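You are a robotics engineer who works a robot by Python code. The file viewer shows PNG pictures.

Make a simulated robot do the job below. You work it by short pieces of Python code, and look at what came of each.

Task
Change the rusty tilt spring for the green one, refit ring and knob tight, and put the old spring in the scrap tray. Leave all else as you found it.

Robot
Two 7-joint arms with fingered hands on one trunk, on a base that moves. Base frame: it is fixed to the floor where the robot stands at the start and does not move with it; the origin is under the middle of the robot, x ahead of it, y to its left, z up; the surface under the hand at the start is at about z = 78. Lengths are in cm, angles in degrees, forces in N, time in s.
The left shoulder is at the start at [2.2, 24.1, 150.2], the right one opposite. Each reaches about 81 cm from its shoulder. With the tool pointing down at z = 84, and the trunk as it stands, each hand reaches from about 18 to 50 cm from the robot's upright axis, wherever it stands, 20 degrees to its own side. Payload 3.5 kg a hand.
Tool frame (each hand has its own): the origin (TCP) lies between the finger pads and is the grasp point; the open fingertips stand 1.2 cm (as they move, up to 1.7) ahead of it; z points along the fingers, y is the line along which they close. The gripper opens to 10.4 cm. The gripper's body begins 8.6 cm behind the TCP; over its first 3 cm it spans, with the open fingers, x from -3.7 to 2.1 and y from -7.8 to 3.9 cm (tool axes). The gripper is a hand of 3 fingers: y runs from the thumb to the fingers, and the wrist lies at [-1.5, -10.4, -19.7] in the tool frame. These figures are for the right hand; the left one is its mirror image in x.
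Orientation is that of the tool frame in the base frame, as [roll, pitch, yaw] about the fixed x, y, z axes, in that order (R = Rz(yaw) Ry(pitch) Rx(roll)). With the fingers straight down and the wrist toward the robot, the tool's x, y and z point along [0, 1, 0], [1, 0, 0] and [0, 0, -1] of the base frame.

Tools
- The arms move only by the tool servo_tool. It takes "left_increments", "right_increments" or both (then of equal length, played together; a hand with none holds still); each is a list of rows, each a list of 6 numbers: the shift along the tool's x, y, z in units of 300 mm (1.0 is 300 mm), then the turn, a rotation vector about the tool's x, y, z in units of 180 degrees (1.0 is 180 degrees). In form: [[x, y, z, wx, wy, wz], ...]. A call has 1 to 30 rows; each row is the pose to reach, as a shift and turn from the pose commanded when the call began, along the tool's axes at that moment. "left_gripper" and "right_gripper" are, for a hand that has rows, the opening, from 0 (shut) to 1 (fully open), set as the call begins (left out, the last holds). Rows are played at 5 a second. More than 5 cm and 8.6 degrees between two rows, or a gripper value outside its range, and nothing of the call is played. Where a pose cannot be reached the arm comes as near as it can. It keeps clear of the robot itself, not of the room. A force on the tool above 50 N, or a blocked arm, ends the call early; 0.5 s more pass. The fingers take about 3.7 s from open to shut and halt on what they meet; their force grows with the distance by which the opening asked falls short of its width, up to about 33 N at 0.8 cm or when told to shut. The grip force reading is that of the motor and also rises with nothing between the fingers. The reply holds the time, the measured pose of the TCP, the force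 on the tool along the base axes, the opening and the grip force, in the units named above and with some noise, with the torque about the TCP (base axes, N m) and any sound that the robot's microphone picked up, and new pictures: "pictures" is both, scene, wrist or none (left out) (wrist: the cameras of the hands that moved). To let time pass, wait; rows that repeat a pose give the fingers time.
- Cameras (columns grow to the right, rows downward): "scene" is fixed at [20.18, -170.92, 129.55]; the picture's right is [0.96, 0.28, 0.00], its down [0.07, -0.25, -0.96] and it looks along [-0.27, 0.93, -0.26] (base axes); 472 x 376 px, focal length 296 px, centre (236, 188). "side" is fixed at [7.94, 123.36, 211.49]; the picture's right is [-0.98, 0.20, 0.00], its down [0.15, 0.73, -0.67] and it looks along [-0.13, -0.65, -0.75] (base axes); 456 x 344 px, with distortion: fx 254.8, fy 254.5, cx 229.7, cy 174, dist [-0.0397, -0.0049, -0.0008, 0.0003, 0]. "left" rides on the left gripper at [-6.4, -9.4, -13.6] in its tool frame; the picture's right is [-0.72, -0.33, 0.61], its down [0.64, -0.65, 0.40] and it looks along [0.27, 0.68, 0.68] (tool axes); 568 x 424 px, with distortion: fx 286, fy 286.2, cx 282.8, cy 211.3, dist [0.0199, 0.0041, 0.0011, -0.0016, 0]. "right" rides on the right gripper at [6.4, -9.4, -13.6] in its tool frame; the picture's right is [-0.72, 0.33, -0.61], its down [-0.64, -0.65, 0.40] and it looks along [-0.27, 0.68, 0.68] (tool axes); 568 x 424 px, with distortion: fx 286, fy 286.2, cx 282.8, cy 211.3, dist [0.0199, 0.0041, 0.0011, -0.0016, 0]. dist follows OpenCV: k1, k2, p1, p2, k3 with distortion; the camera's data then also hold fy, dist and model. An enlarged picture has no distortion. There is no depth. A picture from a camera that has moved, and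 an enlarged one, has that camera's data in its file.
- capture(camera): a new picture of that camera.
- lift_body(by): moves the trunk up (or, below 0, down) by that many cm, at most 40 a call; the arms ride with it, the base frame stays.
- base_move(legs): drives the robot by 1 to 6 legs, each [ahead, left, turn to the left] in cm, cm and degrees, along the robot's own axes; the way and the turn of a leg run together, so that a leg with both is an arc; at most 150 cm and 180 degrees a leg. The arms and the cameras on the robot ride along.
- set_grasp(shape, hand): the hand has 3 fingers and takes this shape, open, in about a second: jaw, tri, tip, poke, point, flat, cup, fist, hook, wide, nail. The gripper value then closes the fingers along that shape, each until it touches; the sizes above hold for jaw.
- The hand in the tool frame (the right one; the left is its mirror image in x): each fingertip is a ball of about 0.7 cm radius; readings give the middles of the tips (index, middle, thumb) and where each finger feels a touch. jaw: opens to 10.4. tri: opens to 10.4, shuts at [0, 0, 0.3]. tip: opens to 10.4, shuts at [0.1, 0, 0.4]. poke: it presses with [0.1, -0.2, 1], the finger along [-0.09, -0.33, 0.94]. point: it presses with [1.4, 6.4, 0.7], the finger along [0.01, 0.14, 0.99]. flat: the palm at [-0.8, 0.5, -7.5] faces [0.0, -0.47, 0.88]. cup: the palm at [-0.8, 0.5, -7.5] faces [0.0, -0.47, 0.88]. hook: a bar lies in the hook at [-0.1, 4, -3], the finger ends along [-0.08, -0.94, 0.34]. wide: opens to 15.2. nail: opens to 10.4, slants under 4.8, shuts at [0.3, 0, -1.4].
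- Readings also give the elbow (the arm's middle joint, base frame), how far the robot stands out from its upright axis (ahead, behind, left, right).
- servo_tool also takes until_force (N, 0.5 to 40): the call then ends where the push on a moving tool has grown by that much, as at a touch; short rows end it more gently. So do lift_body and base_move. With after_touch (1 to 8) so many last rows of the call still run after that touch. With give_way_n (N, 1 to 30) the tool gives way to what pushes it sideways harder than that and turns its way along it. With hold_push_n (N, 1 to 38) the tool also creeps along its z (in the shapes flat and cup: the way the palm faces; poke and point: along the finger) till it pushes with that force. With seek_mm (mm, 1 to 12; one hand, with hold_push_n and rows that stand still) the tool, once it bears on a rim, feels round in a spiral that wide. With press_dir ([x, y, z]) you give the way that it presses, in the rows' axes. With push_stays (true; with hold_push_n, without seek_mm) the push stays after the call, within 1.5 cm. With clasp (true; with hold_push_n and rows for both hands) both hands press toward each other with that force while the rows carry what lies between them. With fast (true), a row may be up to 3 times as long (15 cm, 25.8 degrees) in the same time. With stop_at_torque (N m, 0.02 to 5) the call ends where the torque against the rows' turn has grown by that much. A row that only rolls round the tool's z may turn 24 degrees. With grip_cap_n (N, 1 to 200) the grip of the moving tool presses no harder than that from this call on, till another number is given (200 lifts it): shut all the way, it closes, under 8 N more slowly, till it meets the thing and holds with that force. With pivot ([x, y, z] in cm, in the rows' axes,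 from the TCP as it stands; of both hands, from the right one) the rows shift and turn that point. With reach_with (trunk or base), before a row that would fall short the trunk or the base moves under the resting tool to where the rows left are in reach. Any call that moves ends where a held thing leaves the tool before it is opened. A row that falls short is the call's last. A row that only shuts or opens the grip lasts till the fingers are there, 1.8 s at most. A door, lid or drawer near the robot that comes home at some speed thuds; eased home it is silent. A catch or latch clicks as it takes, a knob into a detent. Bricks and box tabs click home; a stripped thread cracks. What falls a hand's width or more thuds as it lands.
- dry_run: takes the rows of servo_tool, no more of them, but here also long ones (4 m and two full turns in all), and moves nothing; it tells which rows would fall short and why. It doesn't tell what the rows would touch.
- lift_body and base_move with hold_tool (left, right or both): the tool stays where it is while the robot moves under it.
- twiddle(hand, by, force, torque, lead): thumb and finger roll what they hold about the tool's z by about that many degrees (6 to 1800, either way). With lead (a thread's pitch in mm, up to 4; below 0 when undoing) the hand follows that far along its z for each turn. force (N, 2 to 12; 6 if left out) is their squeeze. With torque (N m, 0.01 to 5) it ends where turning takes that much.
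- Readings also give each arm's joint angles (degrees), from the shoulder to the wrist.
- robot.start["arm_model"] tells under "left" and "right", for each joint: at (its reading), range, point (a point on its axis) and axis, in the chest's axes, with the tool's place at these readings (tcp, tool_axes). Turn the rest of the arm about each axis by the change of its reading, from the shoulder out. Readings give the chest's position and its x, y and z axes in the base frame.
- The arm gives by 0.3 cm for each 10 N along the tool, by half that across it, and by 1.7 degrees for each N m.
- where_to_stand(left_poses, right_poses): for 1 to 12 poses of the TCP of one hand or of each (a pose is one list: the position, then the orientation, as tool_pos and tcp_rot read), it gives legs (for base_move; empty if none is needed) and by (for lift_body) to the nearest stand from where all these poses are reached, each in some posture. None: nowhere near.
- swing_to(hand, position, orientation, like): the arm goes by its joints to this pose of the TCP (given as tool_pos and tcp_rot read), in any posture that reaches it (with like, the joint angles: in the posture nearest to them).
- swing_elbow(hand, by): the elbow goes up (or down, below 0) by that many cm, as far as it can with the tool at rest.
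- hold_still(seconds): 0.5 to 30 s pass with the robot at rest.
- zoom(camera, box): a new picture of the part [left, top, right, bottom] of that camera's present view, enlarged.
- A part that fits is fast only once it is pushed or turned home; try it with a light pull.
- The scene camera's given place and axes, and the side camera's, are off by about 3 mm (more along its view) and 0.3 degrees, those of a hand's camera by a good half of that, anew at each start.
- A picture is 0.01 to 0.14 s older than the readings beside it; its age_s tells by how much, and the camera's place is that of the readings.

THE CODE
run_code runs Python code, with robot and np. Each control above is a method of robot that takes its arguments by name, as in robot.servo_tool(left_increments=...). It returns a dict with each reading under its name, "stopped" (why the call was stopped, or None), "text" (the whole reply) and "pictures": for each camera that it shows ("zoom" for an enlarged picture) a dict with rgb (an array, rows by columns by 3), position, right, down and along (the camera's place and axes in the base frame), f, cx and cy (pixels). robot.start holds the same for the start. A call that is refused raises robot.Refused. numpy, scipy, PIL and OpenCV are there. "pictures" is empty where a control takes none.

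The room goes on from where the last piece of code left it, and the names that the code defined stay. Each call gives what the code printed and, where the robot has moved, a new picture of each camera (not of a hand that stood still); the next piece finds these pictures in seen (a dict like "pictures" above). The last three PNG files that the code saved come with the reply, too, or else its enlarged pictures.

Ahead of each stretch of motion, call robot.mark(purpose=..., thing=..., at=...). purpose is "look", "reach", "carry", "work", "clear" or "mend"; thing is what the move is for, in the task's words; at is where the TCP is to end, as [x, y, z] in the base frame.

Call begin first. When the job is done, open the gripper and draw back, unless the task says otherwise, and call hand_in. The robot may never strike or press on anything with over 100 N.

Request:
begin()

```text
The code runs in /workdir/runs/start0.
time: 0.0
left_tool_pos: [28.16, -3.56, 103.53]
left_tcp_rot: [180.0, -0.1, 90.0]
left_contact_force: [0.5, -0.1, 0.6]
left_ft_torque: [0.04, -0.01, -0.01]
left_width: 10.36
left_gripper_force: 0.1
left_shape: jaw
left_fingertips: [[-0.58, 5.81, 0.27], [1.04, 5.89, 0.31], [-0.02, -5.81, 0.15]]
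left_joint angles: [4.3, 3.0, -63.7, 103.2, -28.1, -85.3, 62.4]
left_elbow: [5.56, 23.07, 120.1]
right_tool_pos: [36.19, -45.06, 106.6]
right_tcp_rot: [-180.0, 0.2, 90.1]
right_contact_force: [0.2, -0.8, 0.5]
right_ft_torque: [0.0, -0.01, -0.03]
right_width: 10.35
right_gripper_force: 0.0
right_shape: jaw
right_fingertips: [[0.63, 5.78, 0.3], [-1.09, 5.91, 0.44], [-0.03, -5.94, 0.14]]
right_joint angles: [-20.8, 53.6, 4.2, 103.6, 44.4, -44.1, 12.2]
right_elbow: [-1.41, -48.24, 132.51]
trunk travel left (down, up): [-59.6, 15.8]
robot x, y, heading: [0.04, 0.03, -0.2]
stands out: [43.7, 24.0, 30.6, 55.3]
chest position: [0.24, -0.03, 150.26]
chest axes: [[1.0, 0.0, -0.0059], [0.0, 1.0, 0.0], [0.0059, 0.0, 1.0]]
at 0 s; pictures: scene, right, left, side
```

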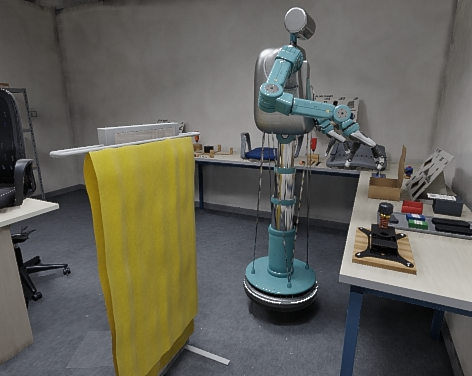

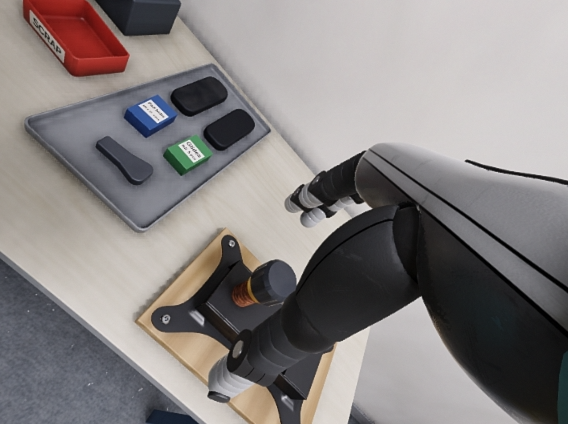

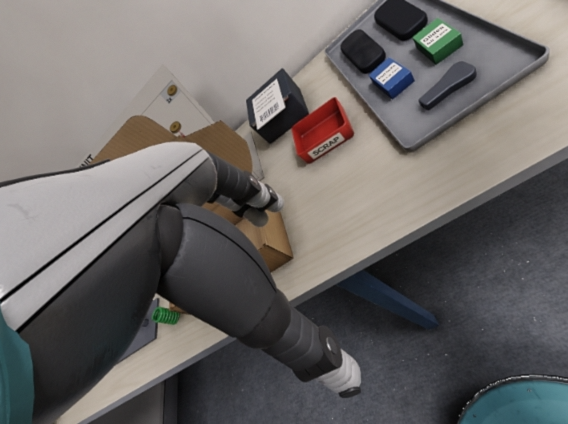

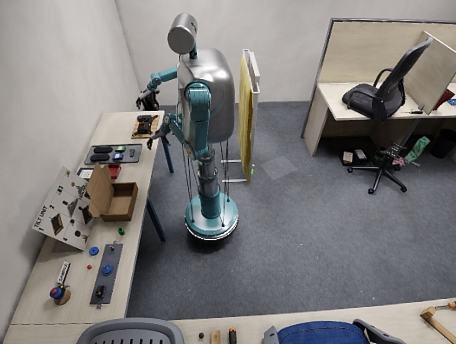

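```python
import numpy as np, cv2
from PIL import Image
print(robot.start.keys())
print(robot.start['arm_model'])
for k,v in robot.start['pictures'].items():
    print(k,{a:b for a,b in v.items() if a!='rgb'})
z1=robot.zoom(camera='scene',box=[340,185,440,285])
z2=robot.zoom(camera='right',box=[180,220,360,360])
z3=robot.zoom(camera='side',box=[60,190,160,310])
for z in (z1,z2,z3):
    print({a:b for a,b in z['pictures']['zoom'].items() if a!='rgb'}, z['pictures']['zoom']['rgb'].shape)
```

```text
dict_keys(['stopped', 'text', 'time', 'left_tool_pos', 'left_tcp_rot', 'left_contact_force', 'left_ft_torque', 'left_width', 'left_gripper_force', 'left_shape', 'left_fingertips', 'left_joint angles', 'left_elbow', 'right_tool_pos', 'right_tcp_rot', 'right_contact_force', 'right_ft_torque', 'right_width', 'right_gripper_force', 'right_shape', 'right_fingertips', 'right_joint angles', 'right_elbow', 'trunk travel left (down, up)', 'robot x, y, heading', 'stands out', 'chest position', 'chest axes', 'pictures', 'arm_model'])
{'left': {'at': [4.32, 2.96, -63.68, 103.24, -28.08, -85.33, 62.38], 'range': [[-66.0, 170.0], [-23.0, 147.0], [-147.0, 147.0], [2.0, 144.0], [-164.0, 164.0], [-115.0, 115.0], [-172.0, 172.0]], 'point': [[2.0, 17.35, 0.0], [2.0, 24.05, 0.0], [2.68, 24.52, -9.01], [5.55, 23.04, -30.07], [9.76, 14.73, -30.94], [17.65, -1.99, -26.86], [20.99, -1.99, -31.23]], 'axis': [[0.0, -1.0, 0.0], [0.9972, 0.0, 0.0754], [-0.0753, -0.0517, 0.9958], [-0.892, -0.4428, -0.0904], [-0.4165, 0.8832, -0.2157], [-0.7045, -0.4635, -0.5374], [-0.6066, 0.0002, 0.795]], 'slides': [False, False, False, False, False, False, False], 'tcp': [28.21, -3.51, -46.52], 'tool_axes': [[0.0001, 1.0, -0.0001], [1.0, -0.0001, 0.006], [0.006, -0.0001, -1.0]]}, 'right': {'at': [-20.79, 53.63, 4.21, 103.65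, 44.39, -44.06, 12.18], 'range': [[-66.0, 170.0], [-23.0, 147.0], [-147.0, 147.0], [2.0, 144.0], [-164.0, 164.0], [-115.0, 115.0], [-172.0, 172.0]], 'point': [[2.0, -17.35, 0.0], [2.0, -24.05, 0.0], [0.1, -31.34, -5.02], [-1.61, -48.46, -17.58], [7.15, -49.43, -20.75], [25.62, -46.63, -23.77], [28.96, -46.63, -28.14]], 'axis': [[0.0, -1.0, 0.0], [-0.9349, 0.0, 0.3549], [-0.2105, -0.8052, -0.5544], [0.2163, -0.5914, 0.7768], [0.9761, 0.1476, -0.1595], [0.1689, -0.9772, 0.1289], [0.6063, -0.0002, -0.7952]], 'slides': [False, False, False, False, False, False, False], 'tcp': [36.18, -45.13, -43.43], 'tool_axes': [[-0.0011, 1.0, -0.0011], [1.0, 0.0011, 0.0056], [0.0056, -0.0011, -1.0]]}}
scene {'position': array([  20.18, -170.92,  129.55]), 'right': array([0.9596, 0.2815, 0.    ]), 'down': array([ 0.0745, -0.2539, -0.9644]), 'along': array([-0.2715,  0.9253, -0.2646]), 'f': 295.9, 'cx': 236.0, 'cy': 188.0, 'age_s': 0.109}
right {'position': array([ 26.78, -38.7 , 120.07]), 'right': array([ 0.3273, -0.7172,  0.6152]), 'down': array([-0.6513, -0.6429, -0.403 ]), 'along': array([ 0.6846, -0.2688, -0.6776]), 'f': 286.0, 'cx': 282.8, 'cy': 211.3, 'fy': 286.2, 'dist': array([ 0.0199,  0.0041,  0.0011, -0.0016,  0.    ]), 'model': 'radial', 'age_s': 0.028}
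left {'position': array([ 18.62,  -9.93, 117.19]), 'right': array([-0.3268, -0.719 , -0.6134]), 'down': array([-0.6523,  0.6413, -0.404 ]), 'along': array([ 0.6839,  0.2681, -0.6786]), 'f': 286.0, 'cx': 282.8, 'cy': 211.3, 'fy': 286.2, 'dist': array([ 0.0199,  0.0041,  0.0011, -0.0016,  0.    ]), 'model': 'radial', 'age_s': 0.047}
side {'position': array([  7.94, 123.36, 211.49]), 'right': array([-0.9807,  0.1955,  0.    ]), 'down': array([ 0.146 ,  0.7324, -0.6651]), 'along': array([-0.13  , -0.6523, -0.7468]), 'f': 254.8, 'cx': 229.7, 'cy': 174.0, 'fy': 254.5, 'dist': array([-0.0397, -0.0049, -0.0008,  0.0003,  0.    ]), 'model': 'radial', 'age_s': 0.117}
{'position': array([  20.18, -170.92,  129.55]), 'right': array([0.9596, 0.2815, 0.    ]), 'down': array([ 0.0745, -0.2539, -0.9644]), 'along': array([-0.2715,  0.9253, -0.2646]), 'f': 1112.5, 'cx': -343.0, 'cy': 11.3, 'age_s': 0.109} (376, 472, 3)
{'position': array([ 26.78, -38.7 , 120.07]), 'right': array([ 0.3273, -0.7172,  0.6152]), 'down': array([-0.6513, -0.6429, -0.403 ]), 'along': array([ 0.6846, -0.2688, -0.6776]), 'f': 867.6, 'cx': 322.0, 'cy': -26.3, 'age_s': 0.028} (421, 568, 3)
{'position': array([  7.94, 123.36, 211.49]), 'right': array([-0.9807,  0.1955,  0.    ]), 'down': array([ 0.146 ,  0.7324, -0.6651]), 'along': array([-0.13  , -0.6523, -0.7468]), 'f': 705.6, 'cx': 568.5, 'cy': -44.7, 'age_s': 0.117} (347, 456, 3)
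at 0 s; pictures: 002_zoom.png, 003_zoom.png, 004_zoom.png
```

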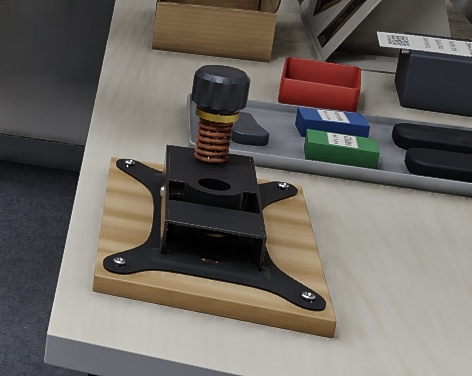

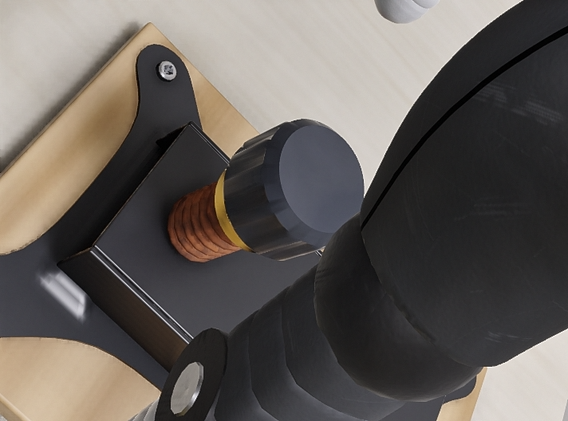

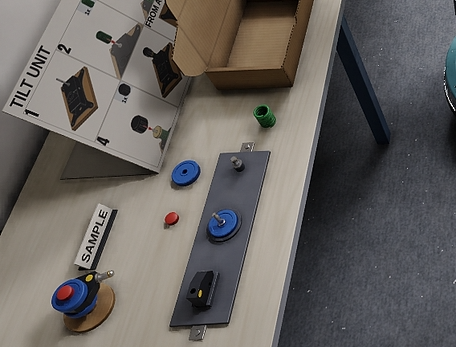

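```python
def zoom(cam,box,name=None,scale=2):
    z=robot.zoom(camera=cam,box=box)['pictures']['zoom']
    if name:
        im=Image.fromarray(z['rgb']); im=im.resize((im.width*scale,im.height*scale),Image.LANCZOS); im.save(name)
    return z
za=zoom('side',[25,160,105,255],'a.png')
zb=zoom('scene',[366,198,406,230],'b.png')
zc=zoom('left',[130,285,210,345],'c.png')
```

```text
at 0 s; pictures: a.png, b.png, c.png
```

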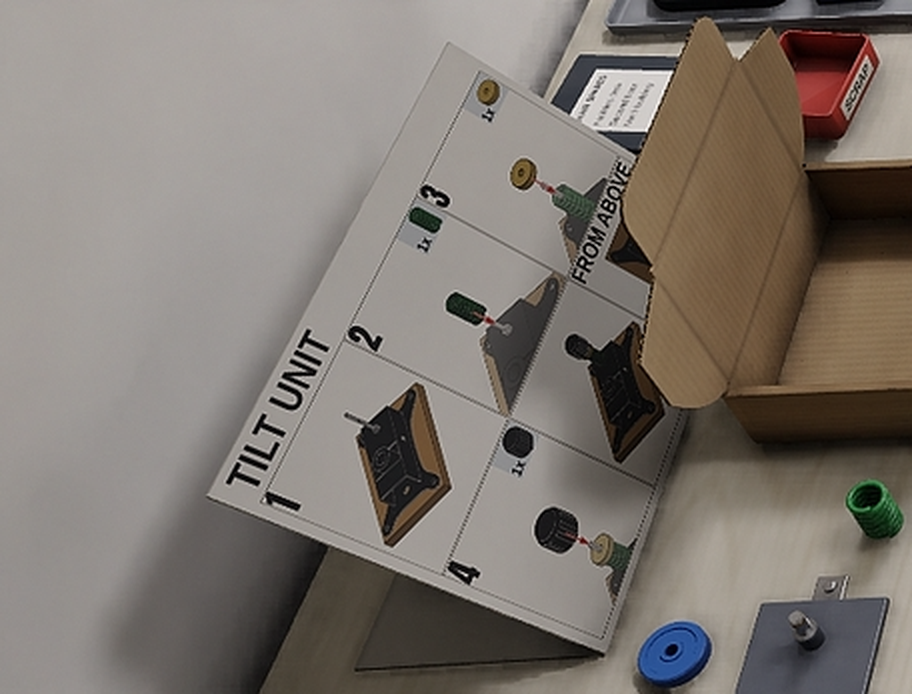

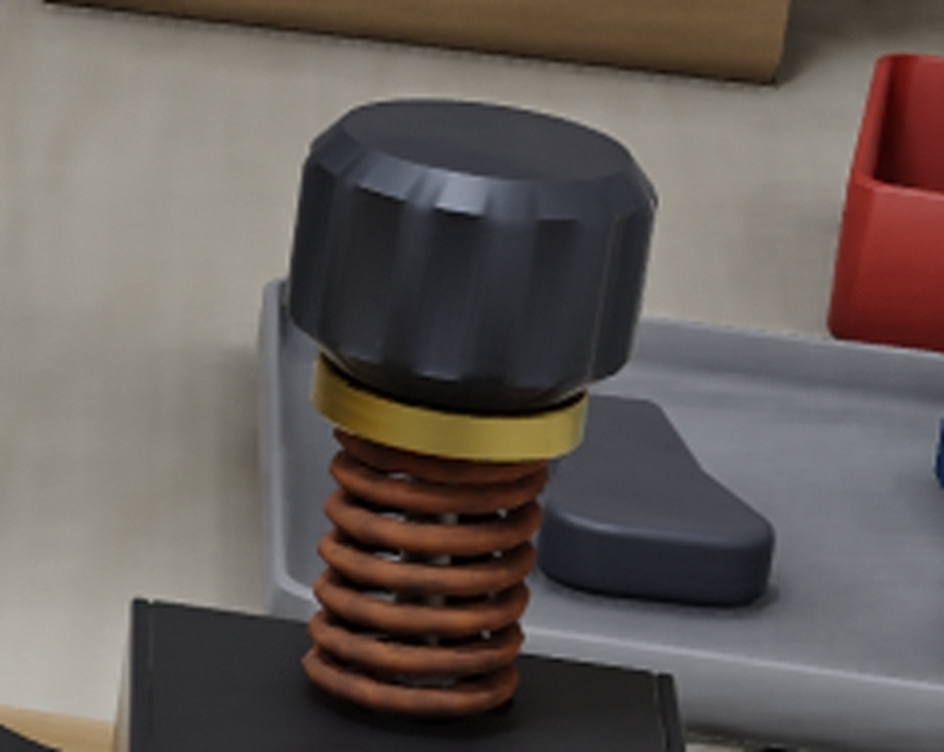

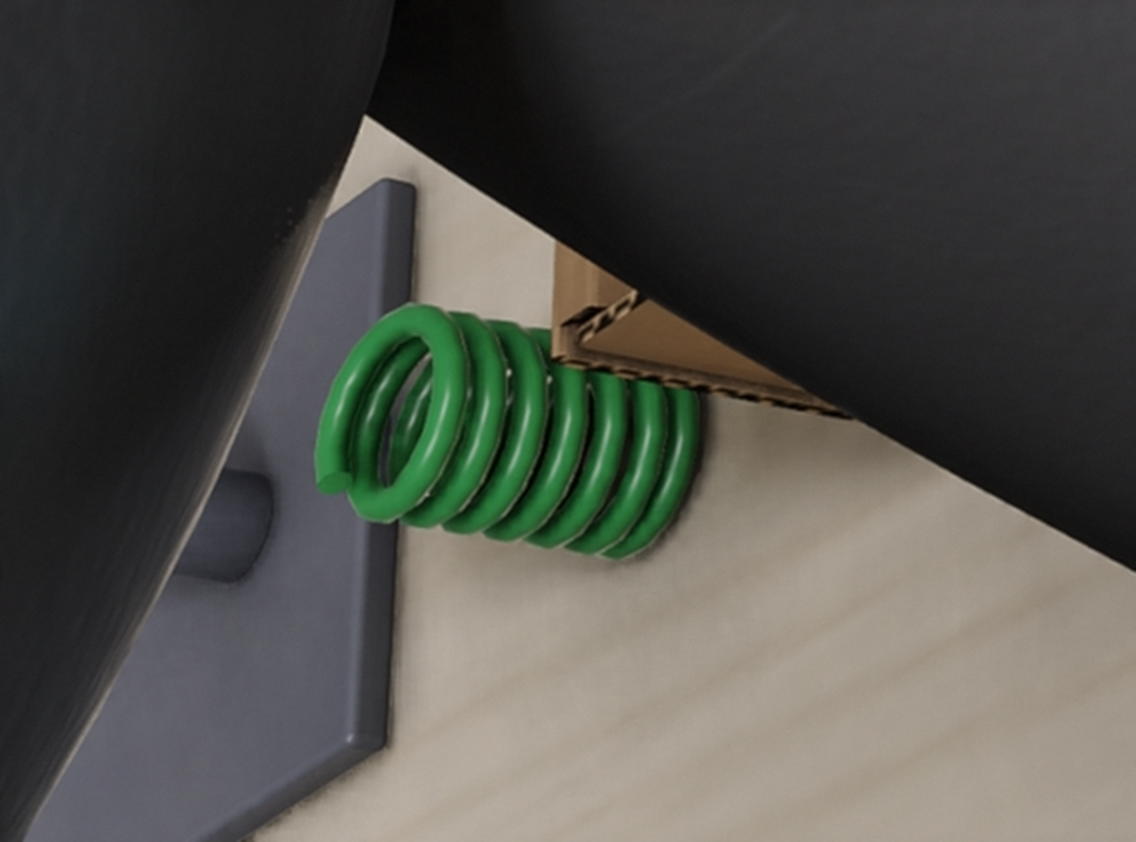

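```python
from scipy.spatial.transform import Rotation as Rot
def ray(p,u,v):
    fx=p['f']; fy=p.get('fy',fx)
    if 'dist' in p:
        K=np.array([[fx,0,p['cx']],[0,fy,p['cy']],[0,0,1.]])
        x,y=cv2.undistortPoints(np.array([[[u,v]]],float),K,np.array(p['dist']))[0,0]
    else:
        x=(u-p['cx'])/fx; y=(v-p['cy'])/fy
    d=p['along']+x*p['right']+y*p['down']
    return np.array(p['position'],float), d/np.linalg.norm(d)
def proj(p,X):
    X=np.atleast_2d(X)-p['position']
    x=X@p['right']/(X@p['along']); y=X@p['down']/(X@p['along'])
    if 'dist' in p:
        k1,k2,p1,p2,k3=p['dist']; r2=x*x+y*y; s=1+k1*r2+k2*r2**2+k3*r2**3
        x,y=x*s+2*p1*x*y+p2*(r2+2*x*x), y*s+p1*(r2+2*y*y)+2*p2*x*y
    return np.c_[p['cx']+p['f']*x,p['cy']+p.get('fy',p['f'])*y]
def onz(p,u,v,z):
    o,d=ray(p,u,v); return o+d*(z-o[2])/d[2]
def tri(*obs):
    A=np.zeros((3,3)); b=np.zeros(3); rs=[ray(*o) for o in obs]
    for o,d in rs:
        M=np.eye(3)-np.outer(d,d); A+=M; b+=M@o
    X=np.linalg.solve(A,b)
    return X.round(2),[round(float(np.linalg.norm(np.cross(X-o,d))),2) for o,d in rs]
np.set_printoptions(suppress=True,precision=3)
S=robot.start['pictures']
Z1,Z2,Z3=[z['pictures']['zoom'] for z in (z1,z2,z3)]
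print('knob top',tri((zb,485/2,140/2),(Z2,322,178)))
print('green top',tri((zc,392/2,412/2),(za,868/2,498/2)))
print('green bottom', onz(zc,640/2,465/2,78))
zd=zoom('side',[125,105,175,145],'a.png')
ze=zoom('right',[222,250,312,318],'b.png')
zf=zoom('side',[75,135,155,195],'c.png')
```

```text
knob top (array([ 44.8 , -52.88,  94.06]), [0.11, 0.11])
green top (array([55.39, 40.39, 82.54]), [0.11, 0.11])
green bottom [55.513 40.617 78.   ]
at 0 s; pictures: a.png, b.png, c.png
```

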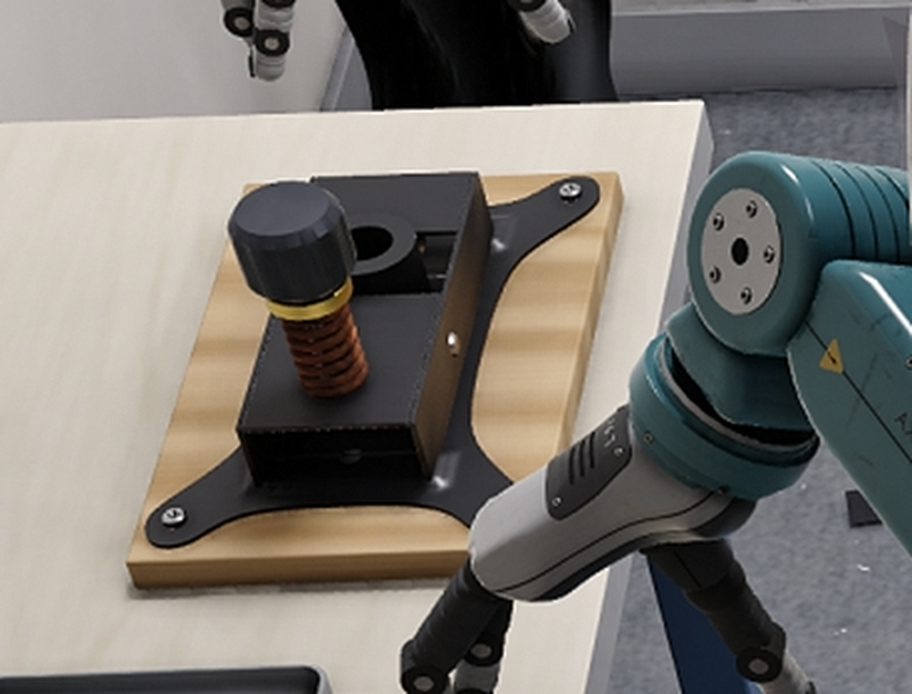

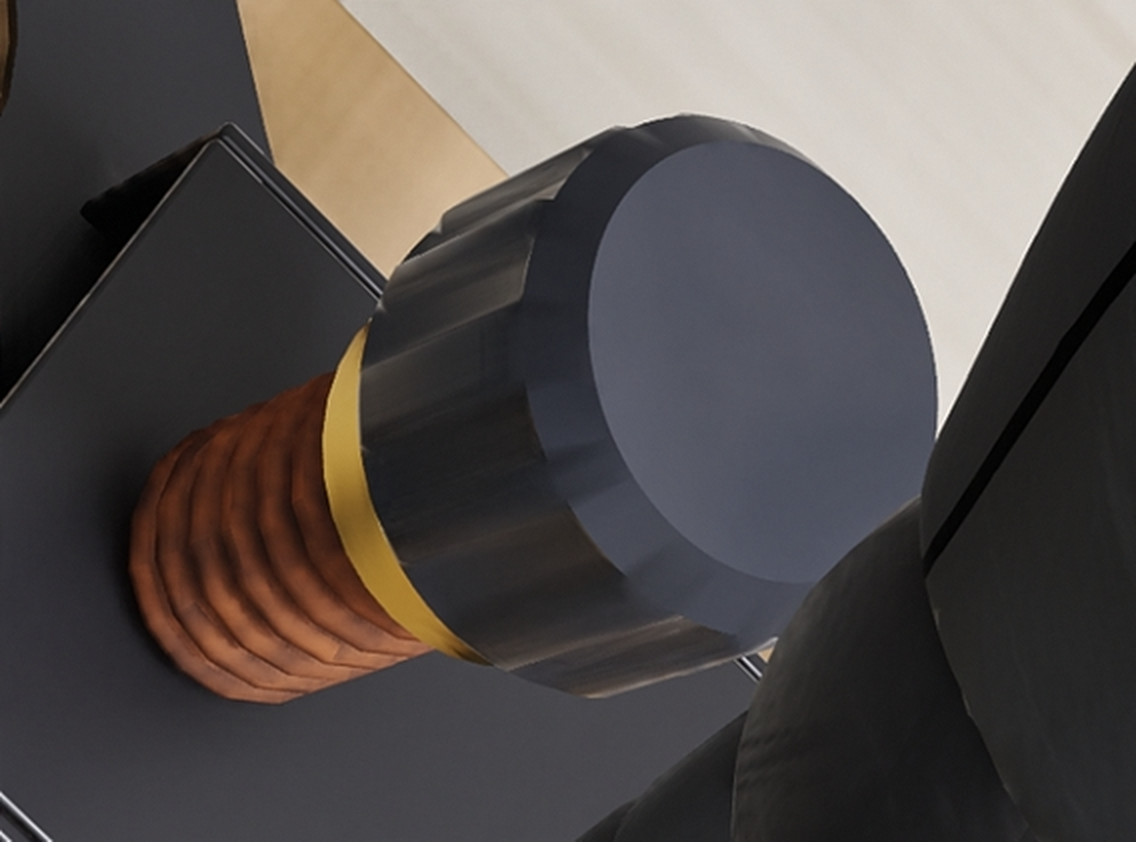

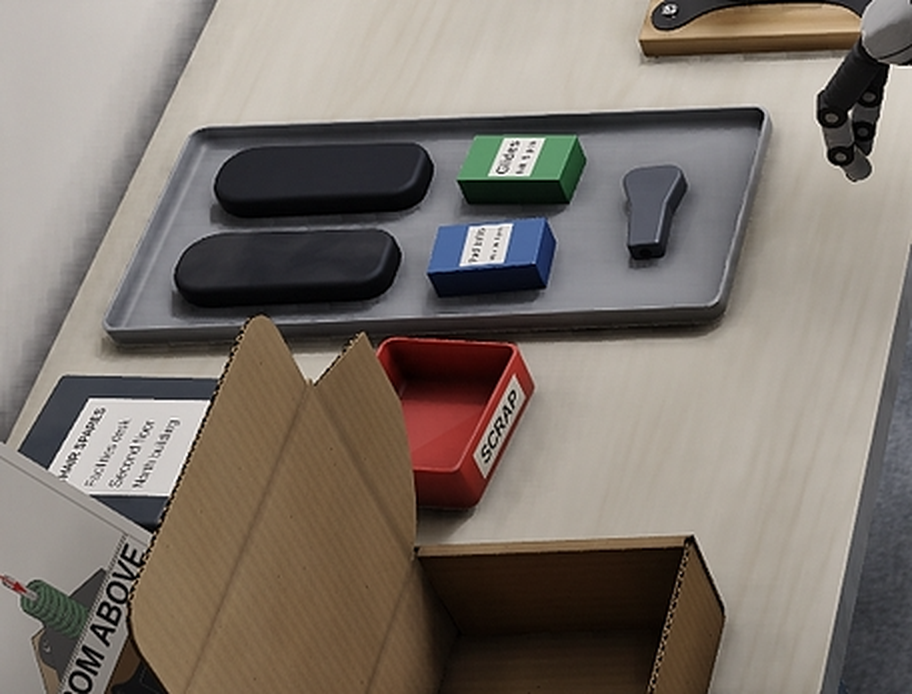

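```python
print('knob top',tri((zb,485/2,140/2),(ze,763/2,361/2),(zd,283/2,208/2)))
print('housing corner far-left',tri((zb,672/2,675/2),(ze,230/2,124/2),(zd,237/2,432/2)))
print('housing corner near-left',tri((zb,134/2,600/2),(Z2,92,247),(zd,414/2,426/2)))
print('screw', tri((Z1,283,185),(Z2,167,70),(zd,173/2,515/2)))
print('table edge', onz(S['left'],60,424,78),onz(S['left'],300,298,78),onz(S['left'],567,147,78),onz(S['right'],0,254,78),onz(S['right'],205,423,78), onz(Z1,46,334,78), onz(zd,700/2,101/2,78))
print('board',[onz(zd,u/2,v/2,79.8).round(1) for u,v in [(128,563),(244,184),(620,172)]], [onz(Z1,u,v,79.8).round(1) for u,v in [(93,277),(335,322),(305,183),(111,158)]])
print('grey tray',[onz(zf,u/2,v/2,79.5).round(1) for u,v in [(105,332),(192,128),(768,105),(722,312)]])
print('red tray',[onz(zf,u/2,v/2,81.5).round(1) for u,v in [(383,339),(518,342),(460,472)]])
print('box',[onz(zf,u/2,v/2,85).round(1) for u,v in [(416,548),(692,537)]])
zg=zoom('left',[280,85,370,175],'a.png')
zh=zoom('right',[10,0,150,100],'b.png')
zi=zoom('scene',[360,135,450,225],'c.png')
```

```text
knob top (array([ 44.77, -52.62,  93.74]), [0.35, 0.35, 0.55])
housing corner far-left (array([ 49.34, -49.92,  83.83]), [0.38, 0.46, 0.63])
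housing corner near-left (array([ 41.28, -48.76,  83.81]), [0.33, 0.49, 0.63])
screw (array([ 52.99, -48.4 ,  80.52]), [0.3, 0.37, 0.48])
table edge [54.245 88.443 78.   ] [40.48   9.657 78.   ] [ 35.433 -28.909  78.   ] [ 35.511 -28.29   78.   ] [ 31.356 -58.907  78.   ] [ 28.291 -80.946  78.   ] [ 28.047 -80.522  78.   ]
board [array([ 54.9, -45.4,  79.8]), array([ 50.8, -74.9,  79.8]), array([ 32. , -72.2,  79.8])] [array([ 32.5, -72.9,  79.8]), array([ 51.3, -75.3,  79.8]), array([ 56.2, -44.6,  79.8]), array([ 36.7, -43.1,  79.8])]
grey tray [array([ 87.4, -22.5,  79.5]), array([ 85. , -42.2,  79.5]), array([ 45.7, -36.8,  79.5]), array([ 48.1, -16.6,  79.5])]
red tray [array([ 68.6, -16.2,  81.5]), array([ 60.1, -14.2,  81.5]), array([62.7, -3.5, 81.5])]
box [array([63.1,  5.5, 85. ]), array([47.4,  7.8, 85. ])]
at 0 s; pictures: a.png, b.png, c.png
```

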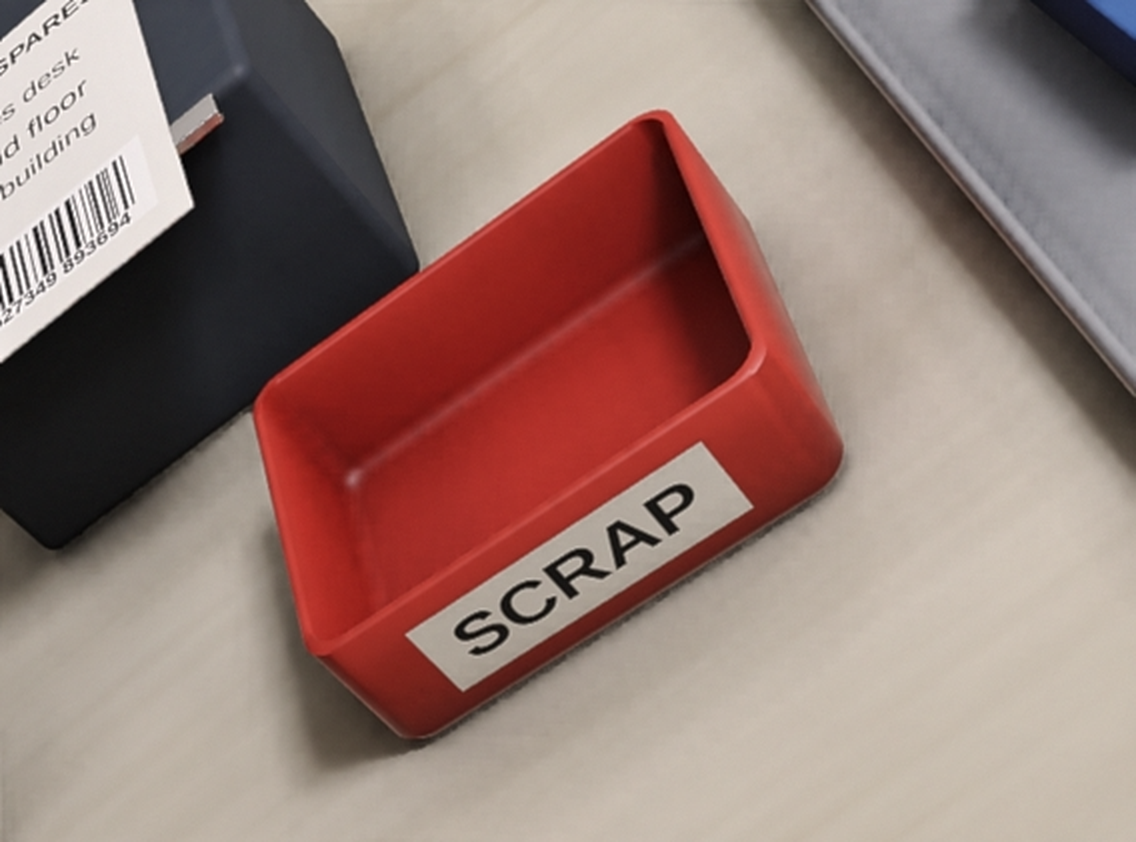

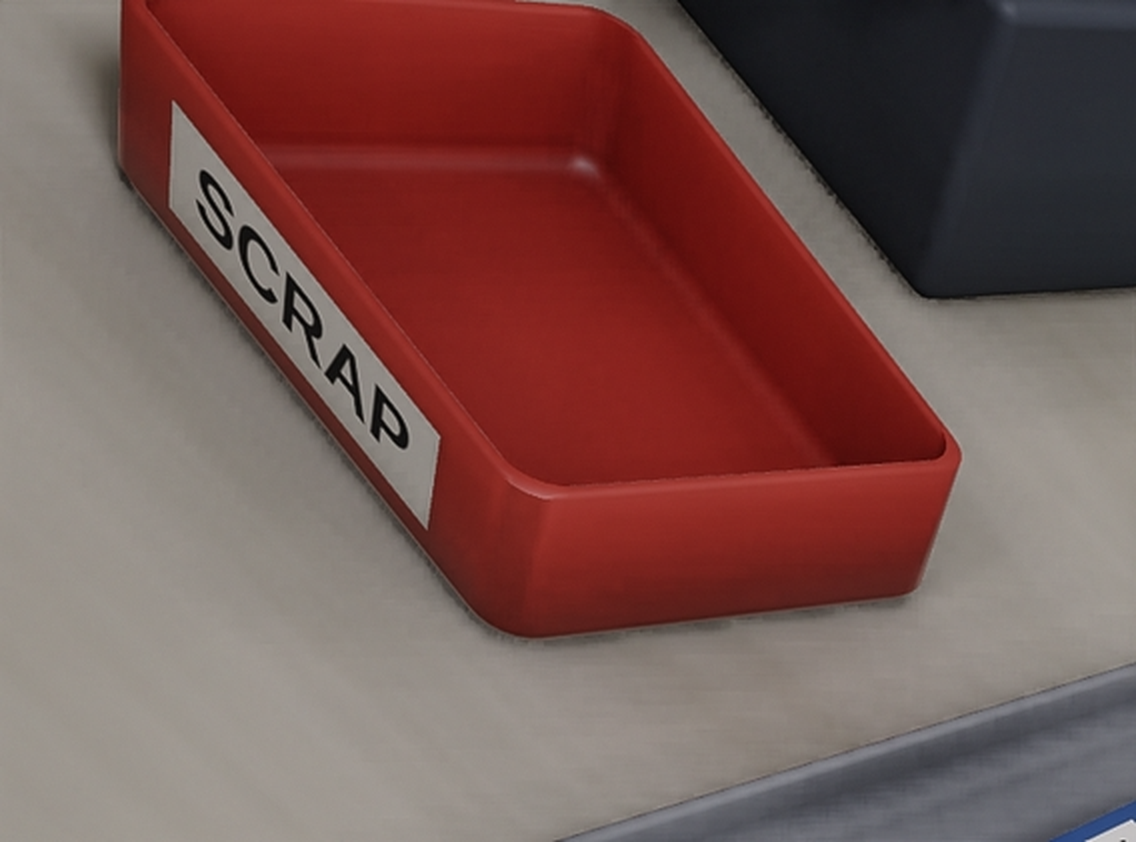

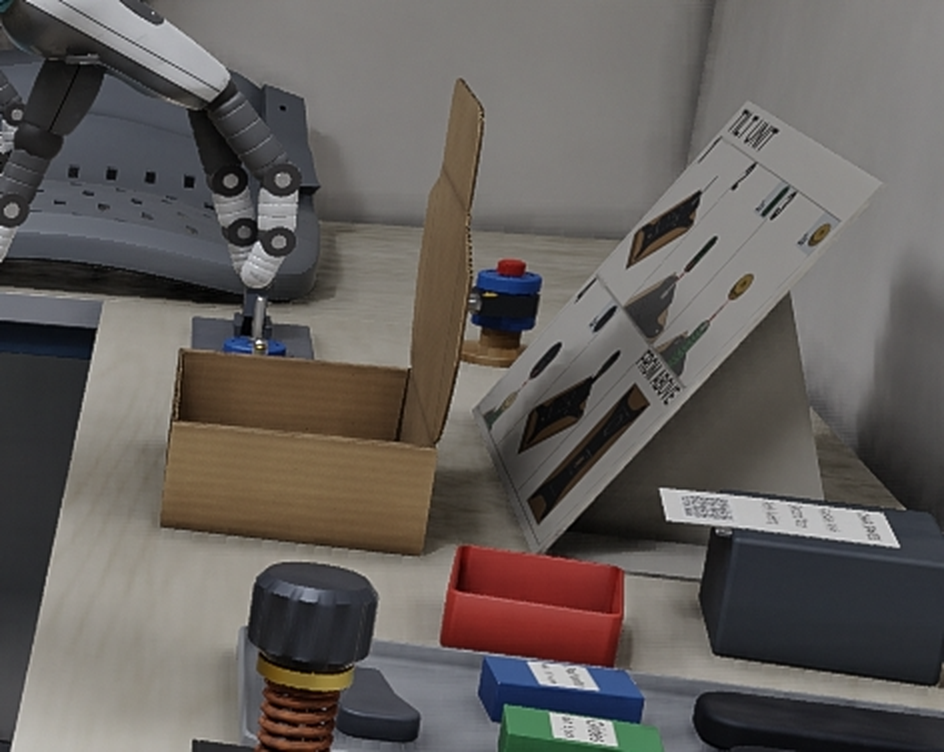

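```python
print('red corners',tri((zg,660/2,110/2),(zh,958/2,455/2)),tri((zg,760/2,365/2),(zh,530/2,492/2)),tri((zg,258/2,398/2),(zh,615/2,15/2)), tri((zg,840/2,470/2),(zh,505/2,635/2)))
print('leg',onz(S['left'],433,324,0),onz(S['side'],163,240,0),onz(S['side'],171,172,0))
def Rdown(yaw):  # yaw: heading of tool y (thumb->fingers) in base frame
    return Rot.from_euler('xyz',[180,0,90+yaw],degrees=True)
def pose(p,yaw): return list(map(float,p))+[180,0,90+yaw]
r=robot.where_to_stand(left_poses=[pose([44.8,-52.8,87],-55),pose([44.8,-52.8,98],-55),pose([65.6,-9.8,82],-10),pose([55.4,40.4,81],50)],right_poses=[pose([44.8,-52.8,92],y) for y in (-40,0,40,80)])
print(r['text'])
zj=zoom('scene',[230,90,400,330],'a.png')
zk=zoom('side',[130,110,260,250],'b.png')
```

```text
red corners (array([ 68.47, -16.57,  81.91]), [0.12, 0.12]) (array([ 60.49, -14.26,  81.68]), [0.09, 0.09]) (array([71.34, -6.4 , 81.85]), [0.07, 0.07]) (array([ 60.5 , -14.27,  78.19]), [0.06, 0.06])
leg [44.88   4.595 -0.   ] [46.188  5.574  0.   ] [ 35.122 -77.176   0.   ]
legs: [[7.5, -22.5, 0.0], [0.0, 0.0, -15.0]]
by: -40.0
at 0 s; pictures: scene, side, a.png, b.png
```

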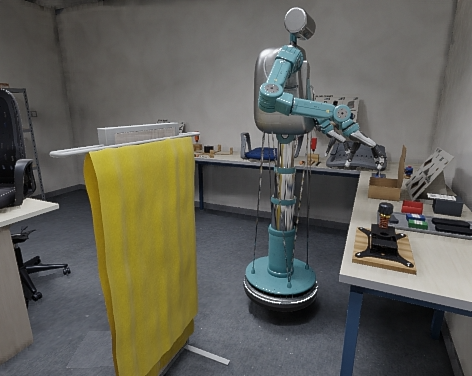

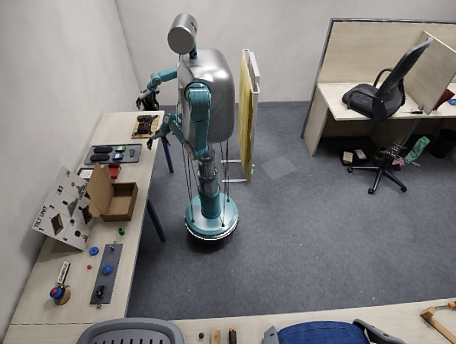

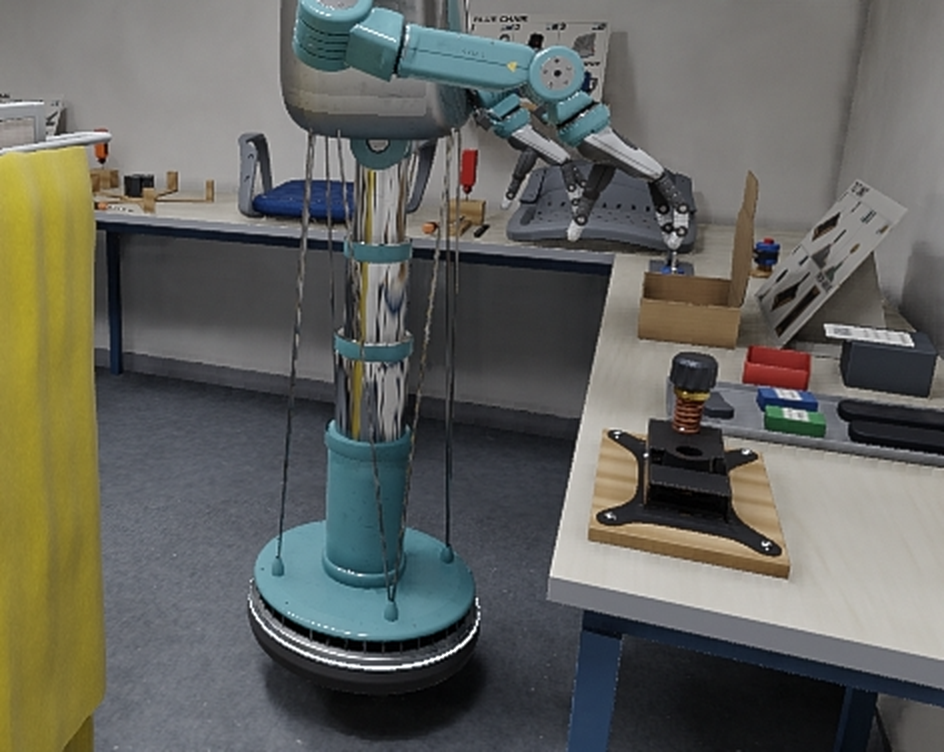

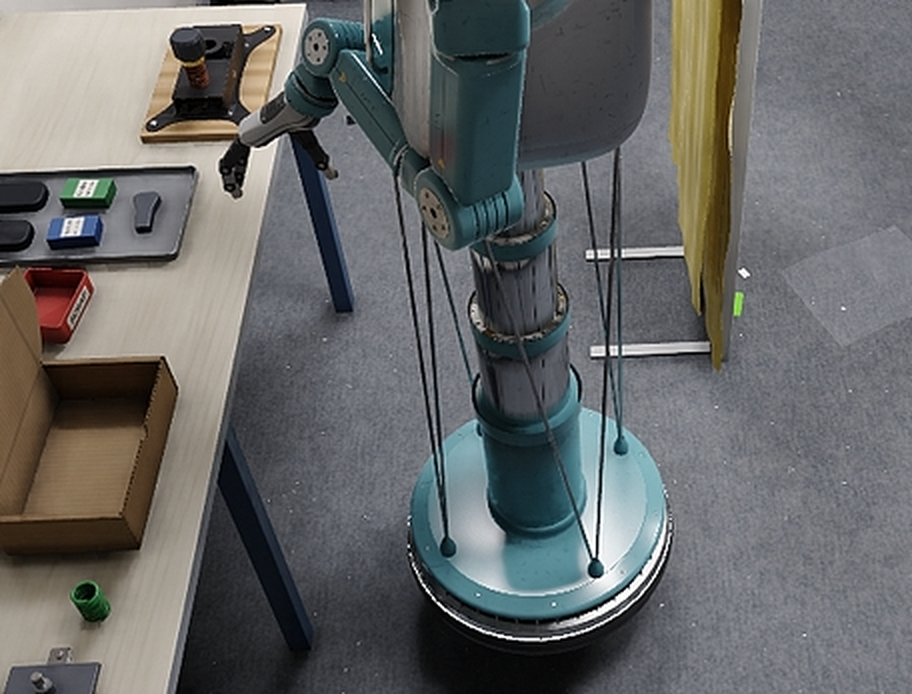

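```python
print('rack feet',onz(zk,590/2,352/2,2),onz(zk,586/2,255/2,2))
from scipy.optimize import least_squares
AM=robot.start['arm_model']
def fk(h,q):
    m=AM[h]; R=np.eye(3); t=np.zeros(3); pts=[]
    for i in range(7):
        a=np.array(m['axis'][i]); a=a/np.linalg.norm(a); p=np.array(m['point'][i])
        pts.append(R@p+t)
        Ri=Rot.from_rotvec(a*np.radians(q[i]-m['at'][i])).as_matrix()
        t=R@(p-Ri@p)+t; R=R@Ri
    return R@np.array(m['tcp'])+t, R@np.array(m['tool_axes']).T, np.array(pts)
def ik(h,p,R,q0,w=0.002):
    rg=np.array(AM[h]['range']); q0=np.clip(np.array(q0,float),rg[:,0]+1.01,rg[:,1]-1.01)
    def f(q):
        P,Q,_=fk(h,q)
        return np.r_[P-p,30*Rot.from_matrix(Q@R.T).as_rotvec(),w*(q-q0)]
    s=least_squares(f,q0,bounds=(rg[:,0]+1,rg[:,1]-1))
    return s.x,np.linalg.norm(s.fun[:6])
def tochest(st,p,R):
    x,y,hd,z=st; C=Rot.from_euler('z',hd,degrees=True).as_matrix()
    return C.T@(np.array(p)-[x,y,z]), C.T@R
for h in ('left','right'):
    P,Q,pts=fk(h,AM[h]['at']); print(np.linalg.norm(pts[3]-pts[1]),np.linalg.norm(pts[5]-pts[3]),Q.T@(pts[5]-P))
    P,Q,pts=fk(h,[0,0,0,2,0,0,0]); print(pts,P)
def test(st,h,lst):
    q=AM[h]['at']
    for p,yaw in lst:
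        pc,Rc=tochest(st,p,Rdown(yaw).as_matrix()); q,e=ik(h,pc,Rc,q)
        pts=fk(h,q)[2]
        print(h,p,yaw,q.round(0),round(e,2),'sw',np.linalg.norm(pts[5]-pts[1]).round(1),'elbow',pts[3].round(0))
st=(10,-26,-8.5,122)
test(st,'left',[([44.8,-52.8,98],-55),([44.8,-52.8,87],-55),([65.6,-9.8,82],-10),([55.4,40.4,81],46)])
test(st,'right',[([44.8,-52.8,92],y) for y in (0,-20,-40,-60,-80,-40,0,20,40,60,80,100,120)])
```

```text
rack feet [-18.312 -50.95    2.   ] [-22.616 -80.429   2.   ]
30.295668007159044 27.98597863216507 [  1.517 -10.442 -19.724]
[[  2.     17.35    0.   ]
 [  2.     24.05    0.   ]
 [  1.999  24.053  -9.048]
 [  4.874  24.054 -30.159]
 [  2.317  24.051 -39.159]
 [  2.975  24.052 -58.081]
 [  3.168  24.057 -63.578]] [  0.214  22.54  -80.227]
30.297468541117425 27.984601122760353 [ -1.51  -10.452 -19.717]
[[  2.    -17.35    0.   ]
 [  2.    -24.05    0.   ]
 [  2.006 -24.051  -9.053]
 [  4.873 -24.049 -30.161]
 [  2.307 -24.055 -39.169]
 [  2.965 -24.046 -58.081]
 [  3.163 -24.046 -63.578]] [  0.214 -22.536 -80.227]
left [44.8, -52.8, 98] -55 [ 48. -22. -55.  81.  18. -88.  22.] 0.0 sw 47.8 elbow [ 23.  11. -17.]
left [44.8, -52.8, 87] -55 [ 39. -18. -61.  73.  14. -72.  22.] 0.0 sw 50.0 elbow [ 21.  12. -21.]
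left [65.6, -9.8, 82] -10 [ 27.  27. -29.  90.  20. -68.  26.] 0.0 sw 45.1 elbow [ 16.  37. -23.]
left [55.4, 40.4, 81] 46 [  2.  53.  15.  62.  33. -52.  30.] 0.0 sw 52.7 elbow [  5.  49. -17.]
right [44.8, -52.8, 92] 0 [ 12.  34. -20. 134.  24. -93.  30.] 0.0 sw 28.2 elbow [ 10. -40. -24.]
right [44.8, -52.8, 92] -20 [  14.   27.  -24.  134.    7. -105.   44.] 0.0 sw 28.0 elbow [ 11. -37. -26.]
right [44.8, -52.8, 92] -40 [  11.    9.  -21.  131.  -18. -114.   42.] 0.0 sw 29.4 elbow [ 11. -28. -29.]
right [44.8, -52.8, 92] -60 [  11.   -8.  -16.  125.  -43. -114.   42.] 0.0 sw 32.1 elbow [ 10. -19. -29.]
right [44.8, -52.8, 92] -80 [  13.  -19.  -12.  117.  -60. -114.   51.] 0.0 sw 35.4 elbow [ 11. -14. -27.]
right [44.8, -52.8, 92] -40 [   7.   -7.  -11.  131.  -31. -106.   25.] 0.0 sw 29.4 elbow [  8. -20. -29.]
right [44.8, -52.8, 92] 0 [   6.    3.   -1.  134.    8. -103.   -2.] 0.0 sw 28.2 elbow [  8. -26. -30.]
right [44.8, -52.8, 92] 20 [   8.    8.    3.  130.   26. -103.  -17.] 0.0 sw 30.0 elbow [  9. -29. -29.]
right [44.8, -52.8, 92] 40 [  12.   12.    5.  123.   42. -106.  -31.] 0.0 sw 32.8 elbow [ 11. -31. -28.]
right [44.8, -52.8, 92] 60 [  17.   15.    4.  114.   54. -110.  -46.] 0.0 sw 36.3 elbow [ 13. -32. -27.]
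right [44.8, -52.8, 92] 80 [  23.   19.   -1.  105.   64. -114.  -59.] 0.0 sw 39.8 elbow [ 16. -34. -25.]
right [44.8, -52.8, 92] 100 [  31.   26.  -14.   97.   75. -114.  -72.] 0.0 sw 42.9 elbow [ 18. -37. -22.]
right [44.8, -52.8, 92] 120 [  41.   31.  -30.   89.   86. -114.  -86.] 0.0 sw 45.5 elbow [ 21. -39. -18.]
at 0 s; pictures: none, as the robot has not moved
```

```python
robot.mark(purpose='reach',thing='knob',at=[44.8,-52.8,92.3])
last=robot.base_move(legs=[[13.2,-23.0,-16]])
print(last['text'])
```

```text
time: 3.1
left_tool_pos: [35.96, -35.37, 103.48]
left_tcp_rot: [-180.0, 0.0, 74.4]
left_contact_force: [0.0, -0.4, 0.9]
left_ft_torque: [0.03, 0.05, 0.02]
left_width: 10.36
left_gripper_force: 0.1
left_shape: jaw
left_fingertips: [[-0.58, 5.81, 0.27], [1.04, 5.89, 0.31], [-0.02, -5.81, 0.15]]
left_joint angles: [14.3, 6.8, -73.8, 103.2, -20.2, -90.0, 72.8]
left_elbow: [26.28, -2.99, 120.99]
right_tool_pos: [32.55, -77.67, 106.61]
right_tcp_rot: [-180.0, 0.0, 74.3]
right_contact_force: [0.6, -0.5, 0.1]
right_ft_torque: [0.02, 0.02, 0.0]
right_width: 10.35
right_gripper_force: 0.1
right_shape: jaw
right_fingertips: [[0.63, 5.78, 0.3], [-1.09, 5.91, 0.44], [-0.03, -5.94, 0.14]]
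right_joint angles: [-20.8, 53.6, 4.2, 103.6, 44.4, -44.0, 12.2]
right_elbow: [-4.83, -70.33, 132.71]
trunk travel left (down, up): [-59.6, 15.8]
robot x, y, heading: [10.05, -24.65, -15.5]
stands out: [43.8, 24.0, 30.9, 55.4]
chest position: [10.14, -24.57, 150.24]
chest axes: [[0.963, -0.2695, -0.0061], [0.2695, 0.963, 0.0007], [0.0056, -0.0023, 1.0]]
at 3 s; pictures: scene, right, left, side
```

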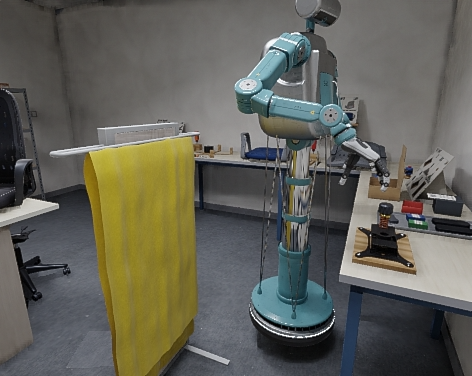

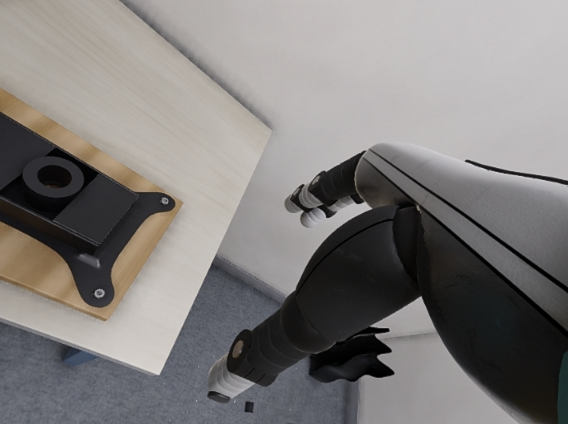

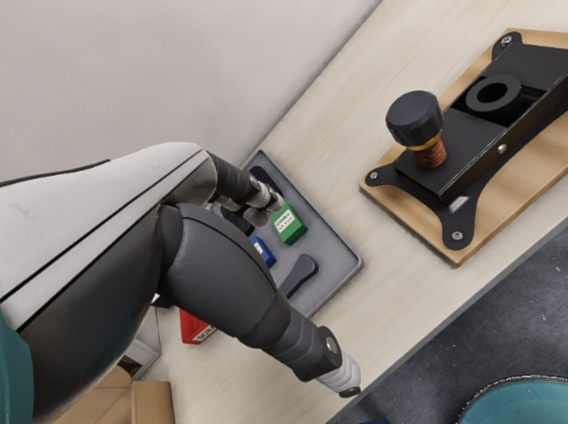

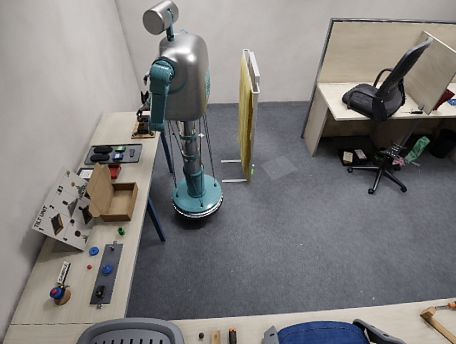

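```python
P1=dict(seen)
zl=zoom('left',[365,82,480,182],'a.png')
zm=zoom('scene',[360,194,412,236],'b.png')
print({a:b for a,b in zl.items() if a!='rgb'})
```

```text
{'position': array([ 24.99, -39.04, 117.26]), 'right': array([-0.508, -0.603, -0.615]), 'down': array([-0.454,  0.794, -0.404]), 'along': array([ 0.732,  0.074, -0.678]), 'f': 1209.3, 'cx': -303.3, 'cy': 544.4, 'age_s': 0.055}
at 3 s; pictures: a.png, b.png
```

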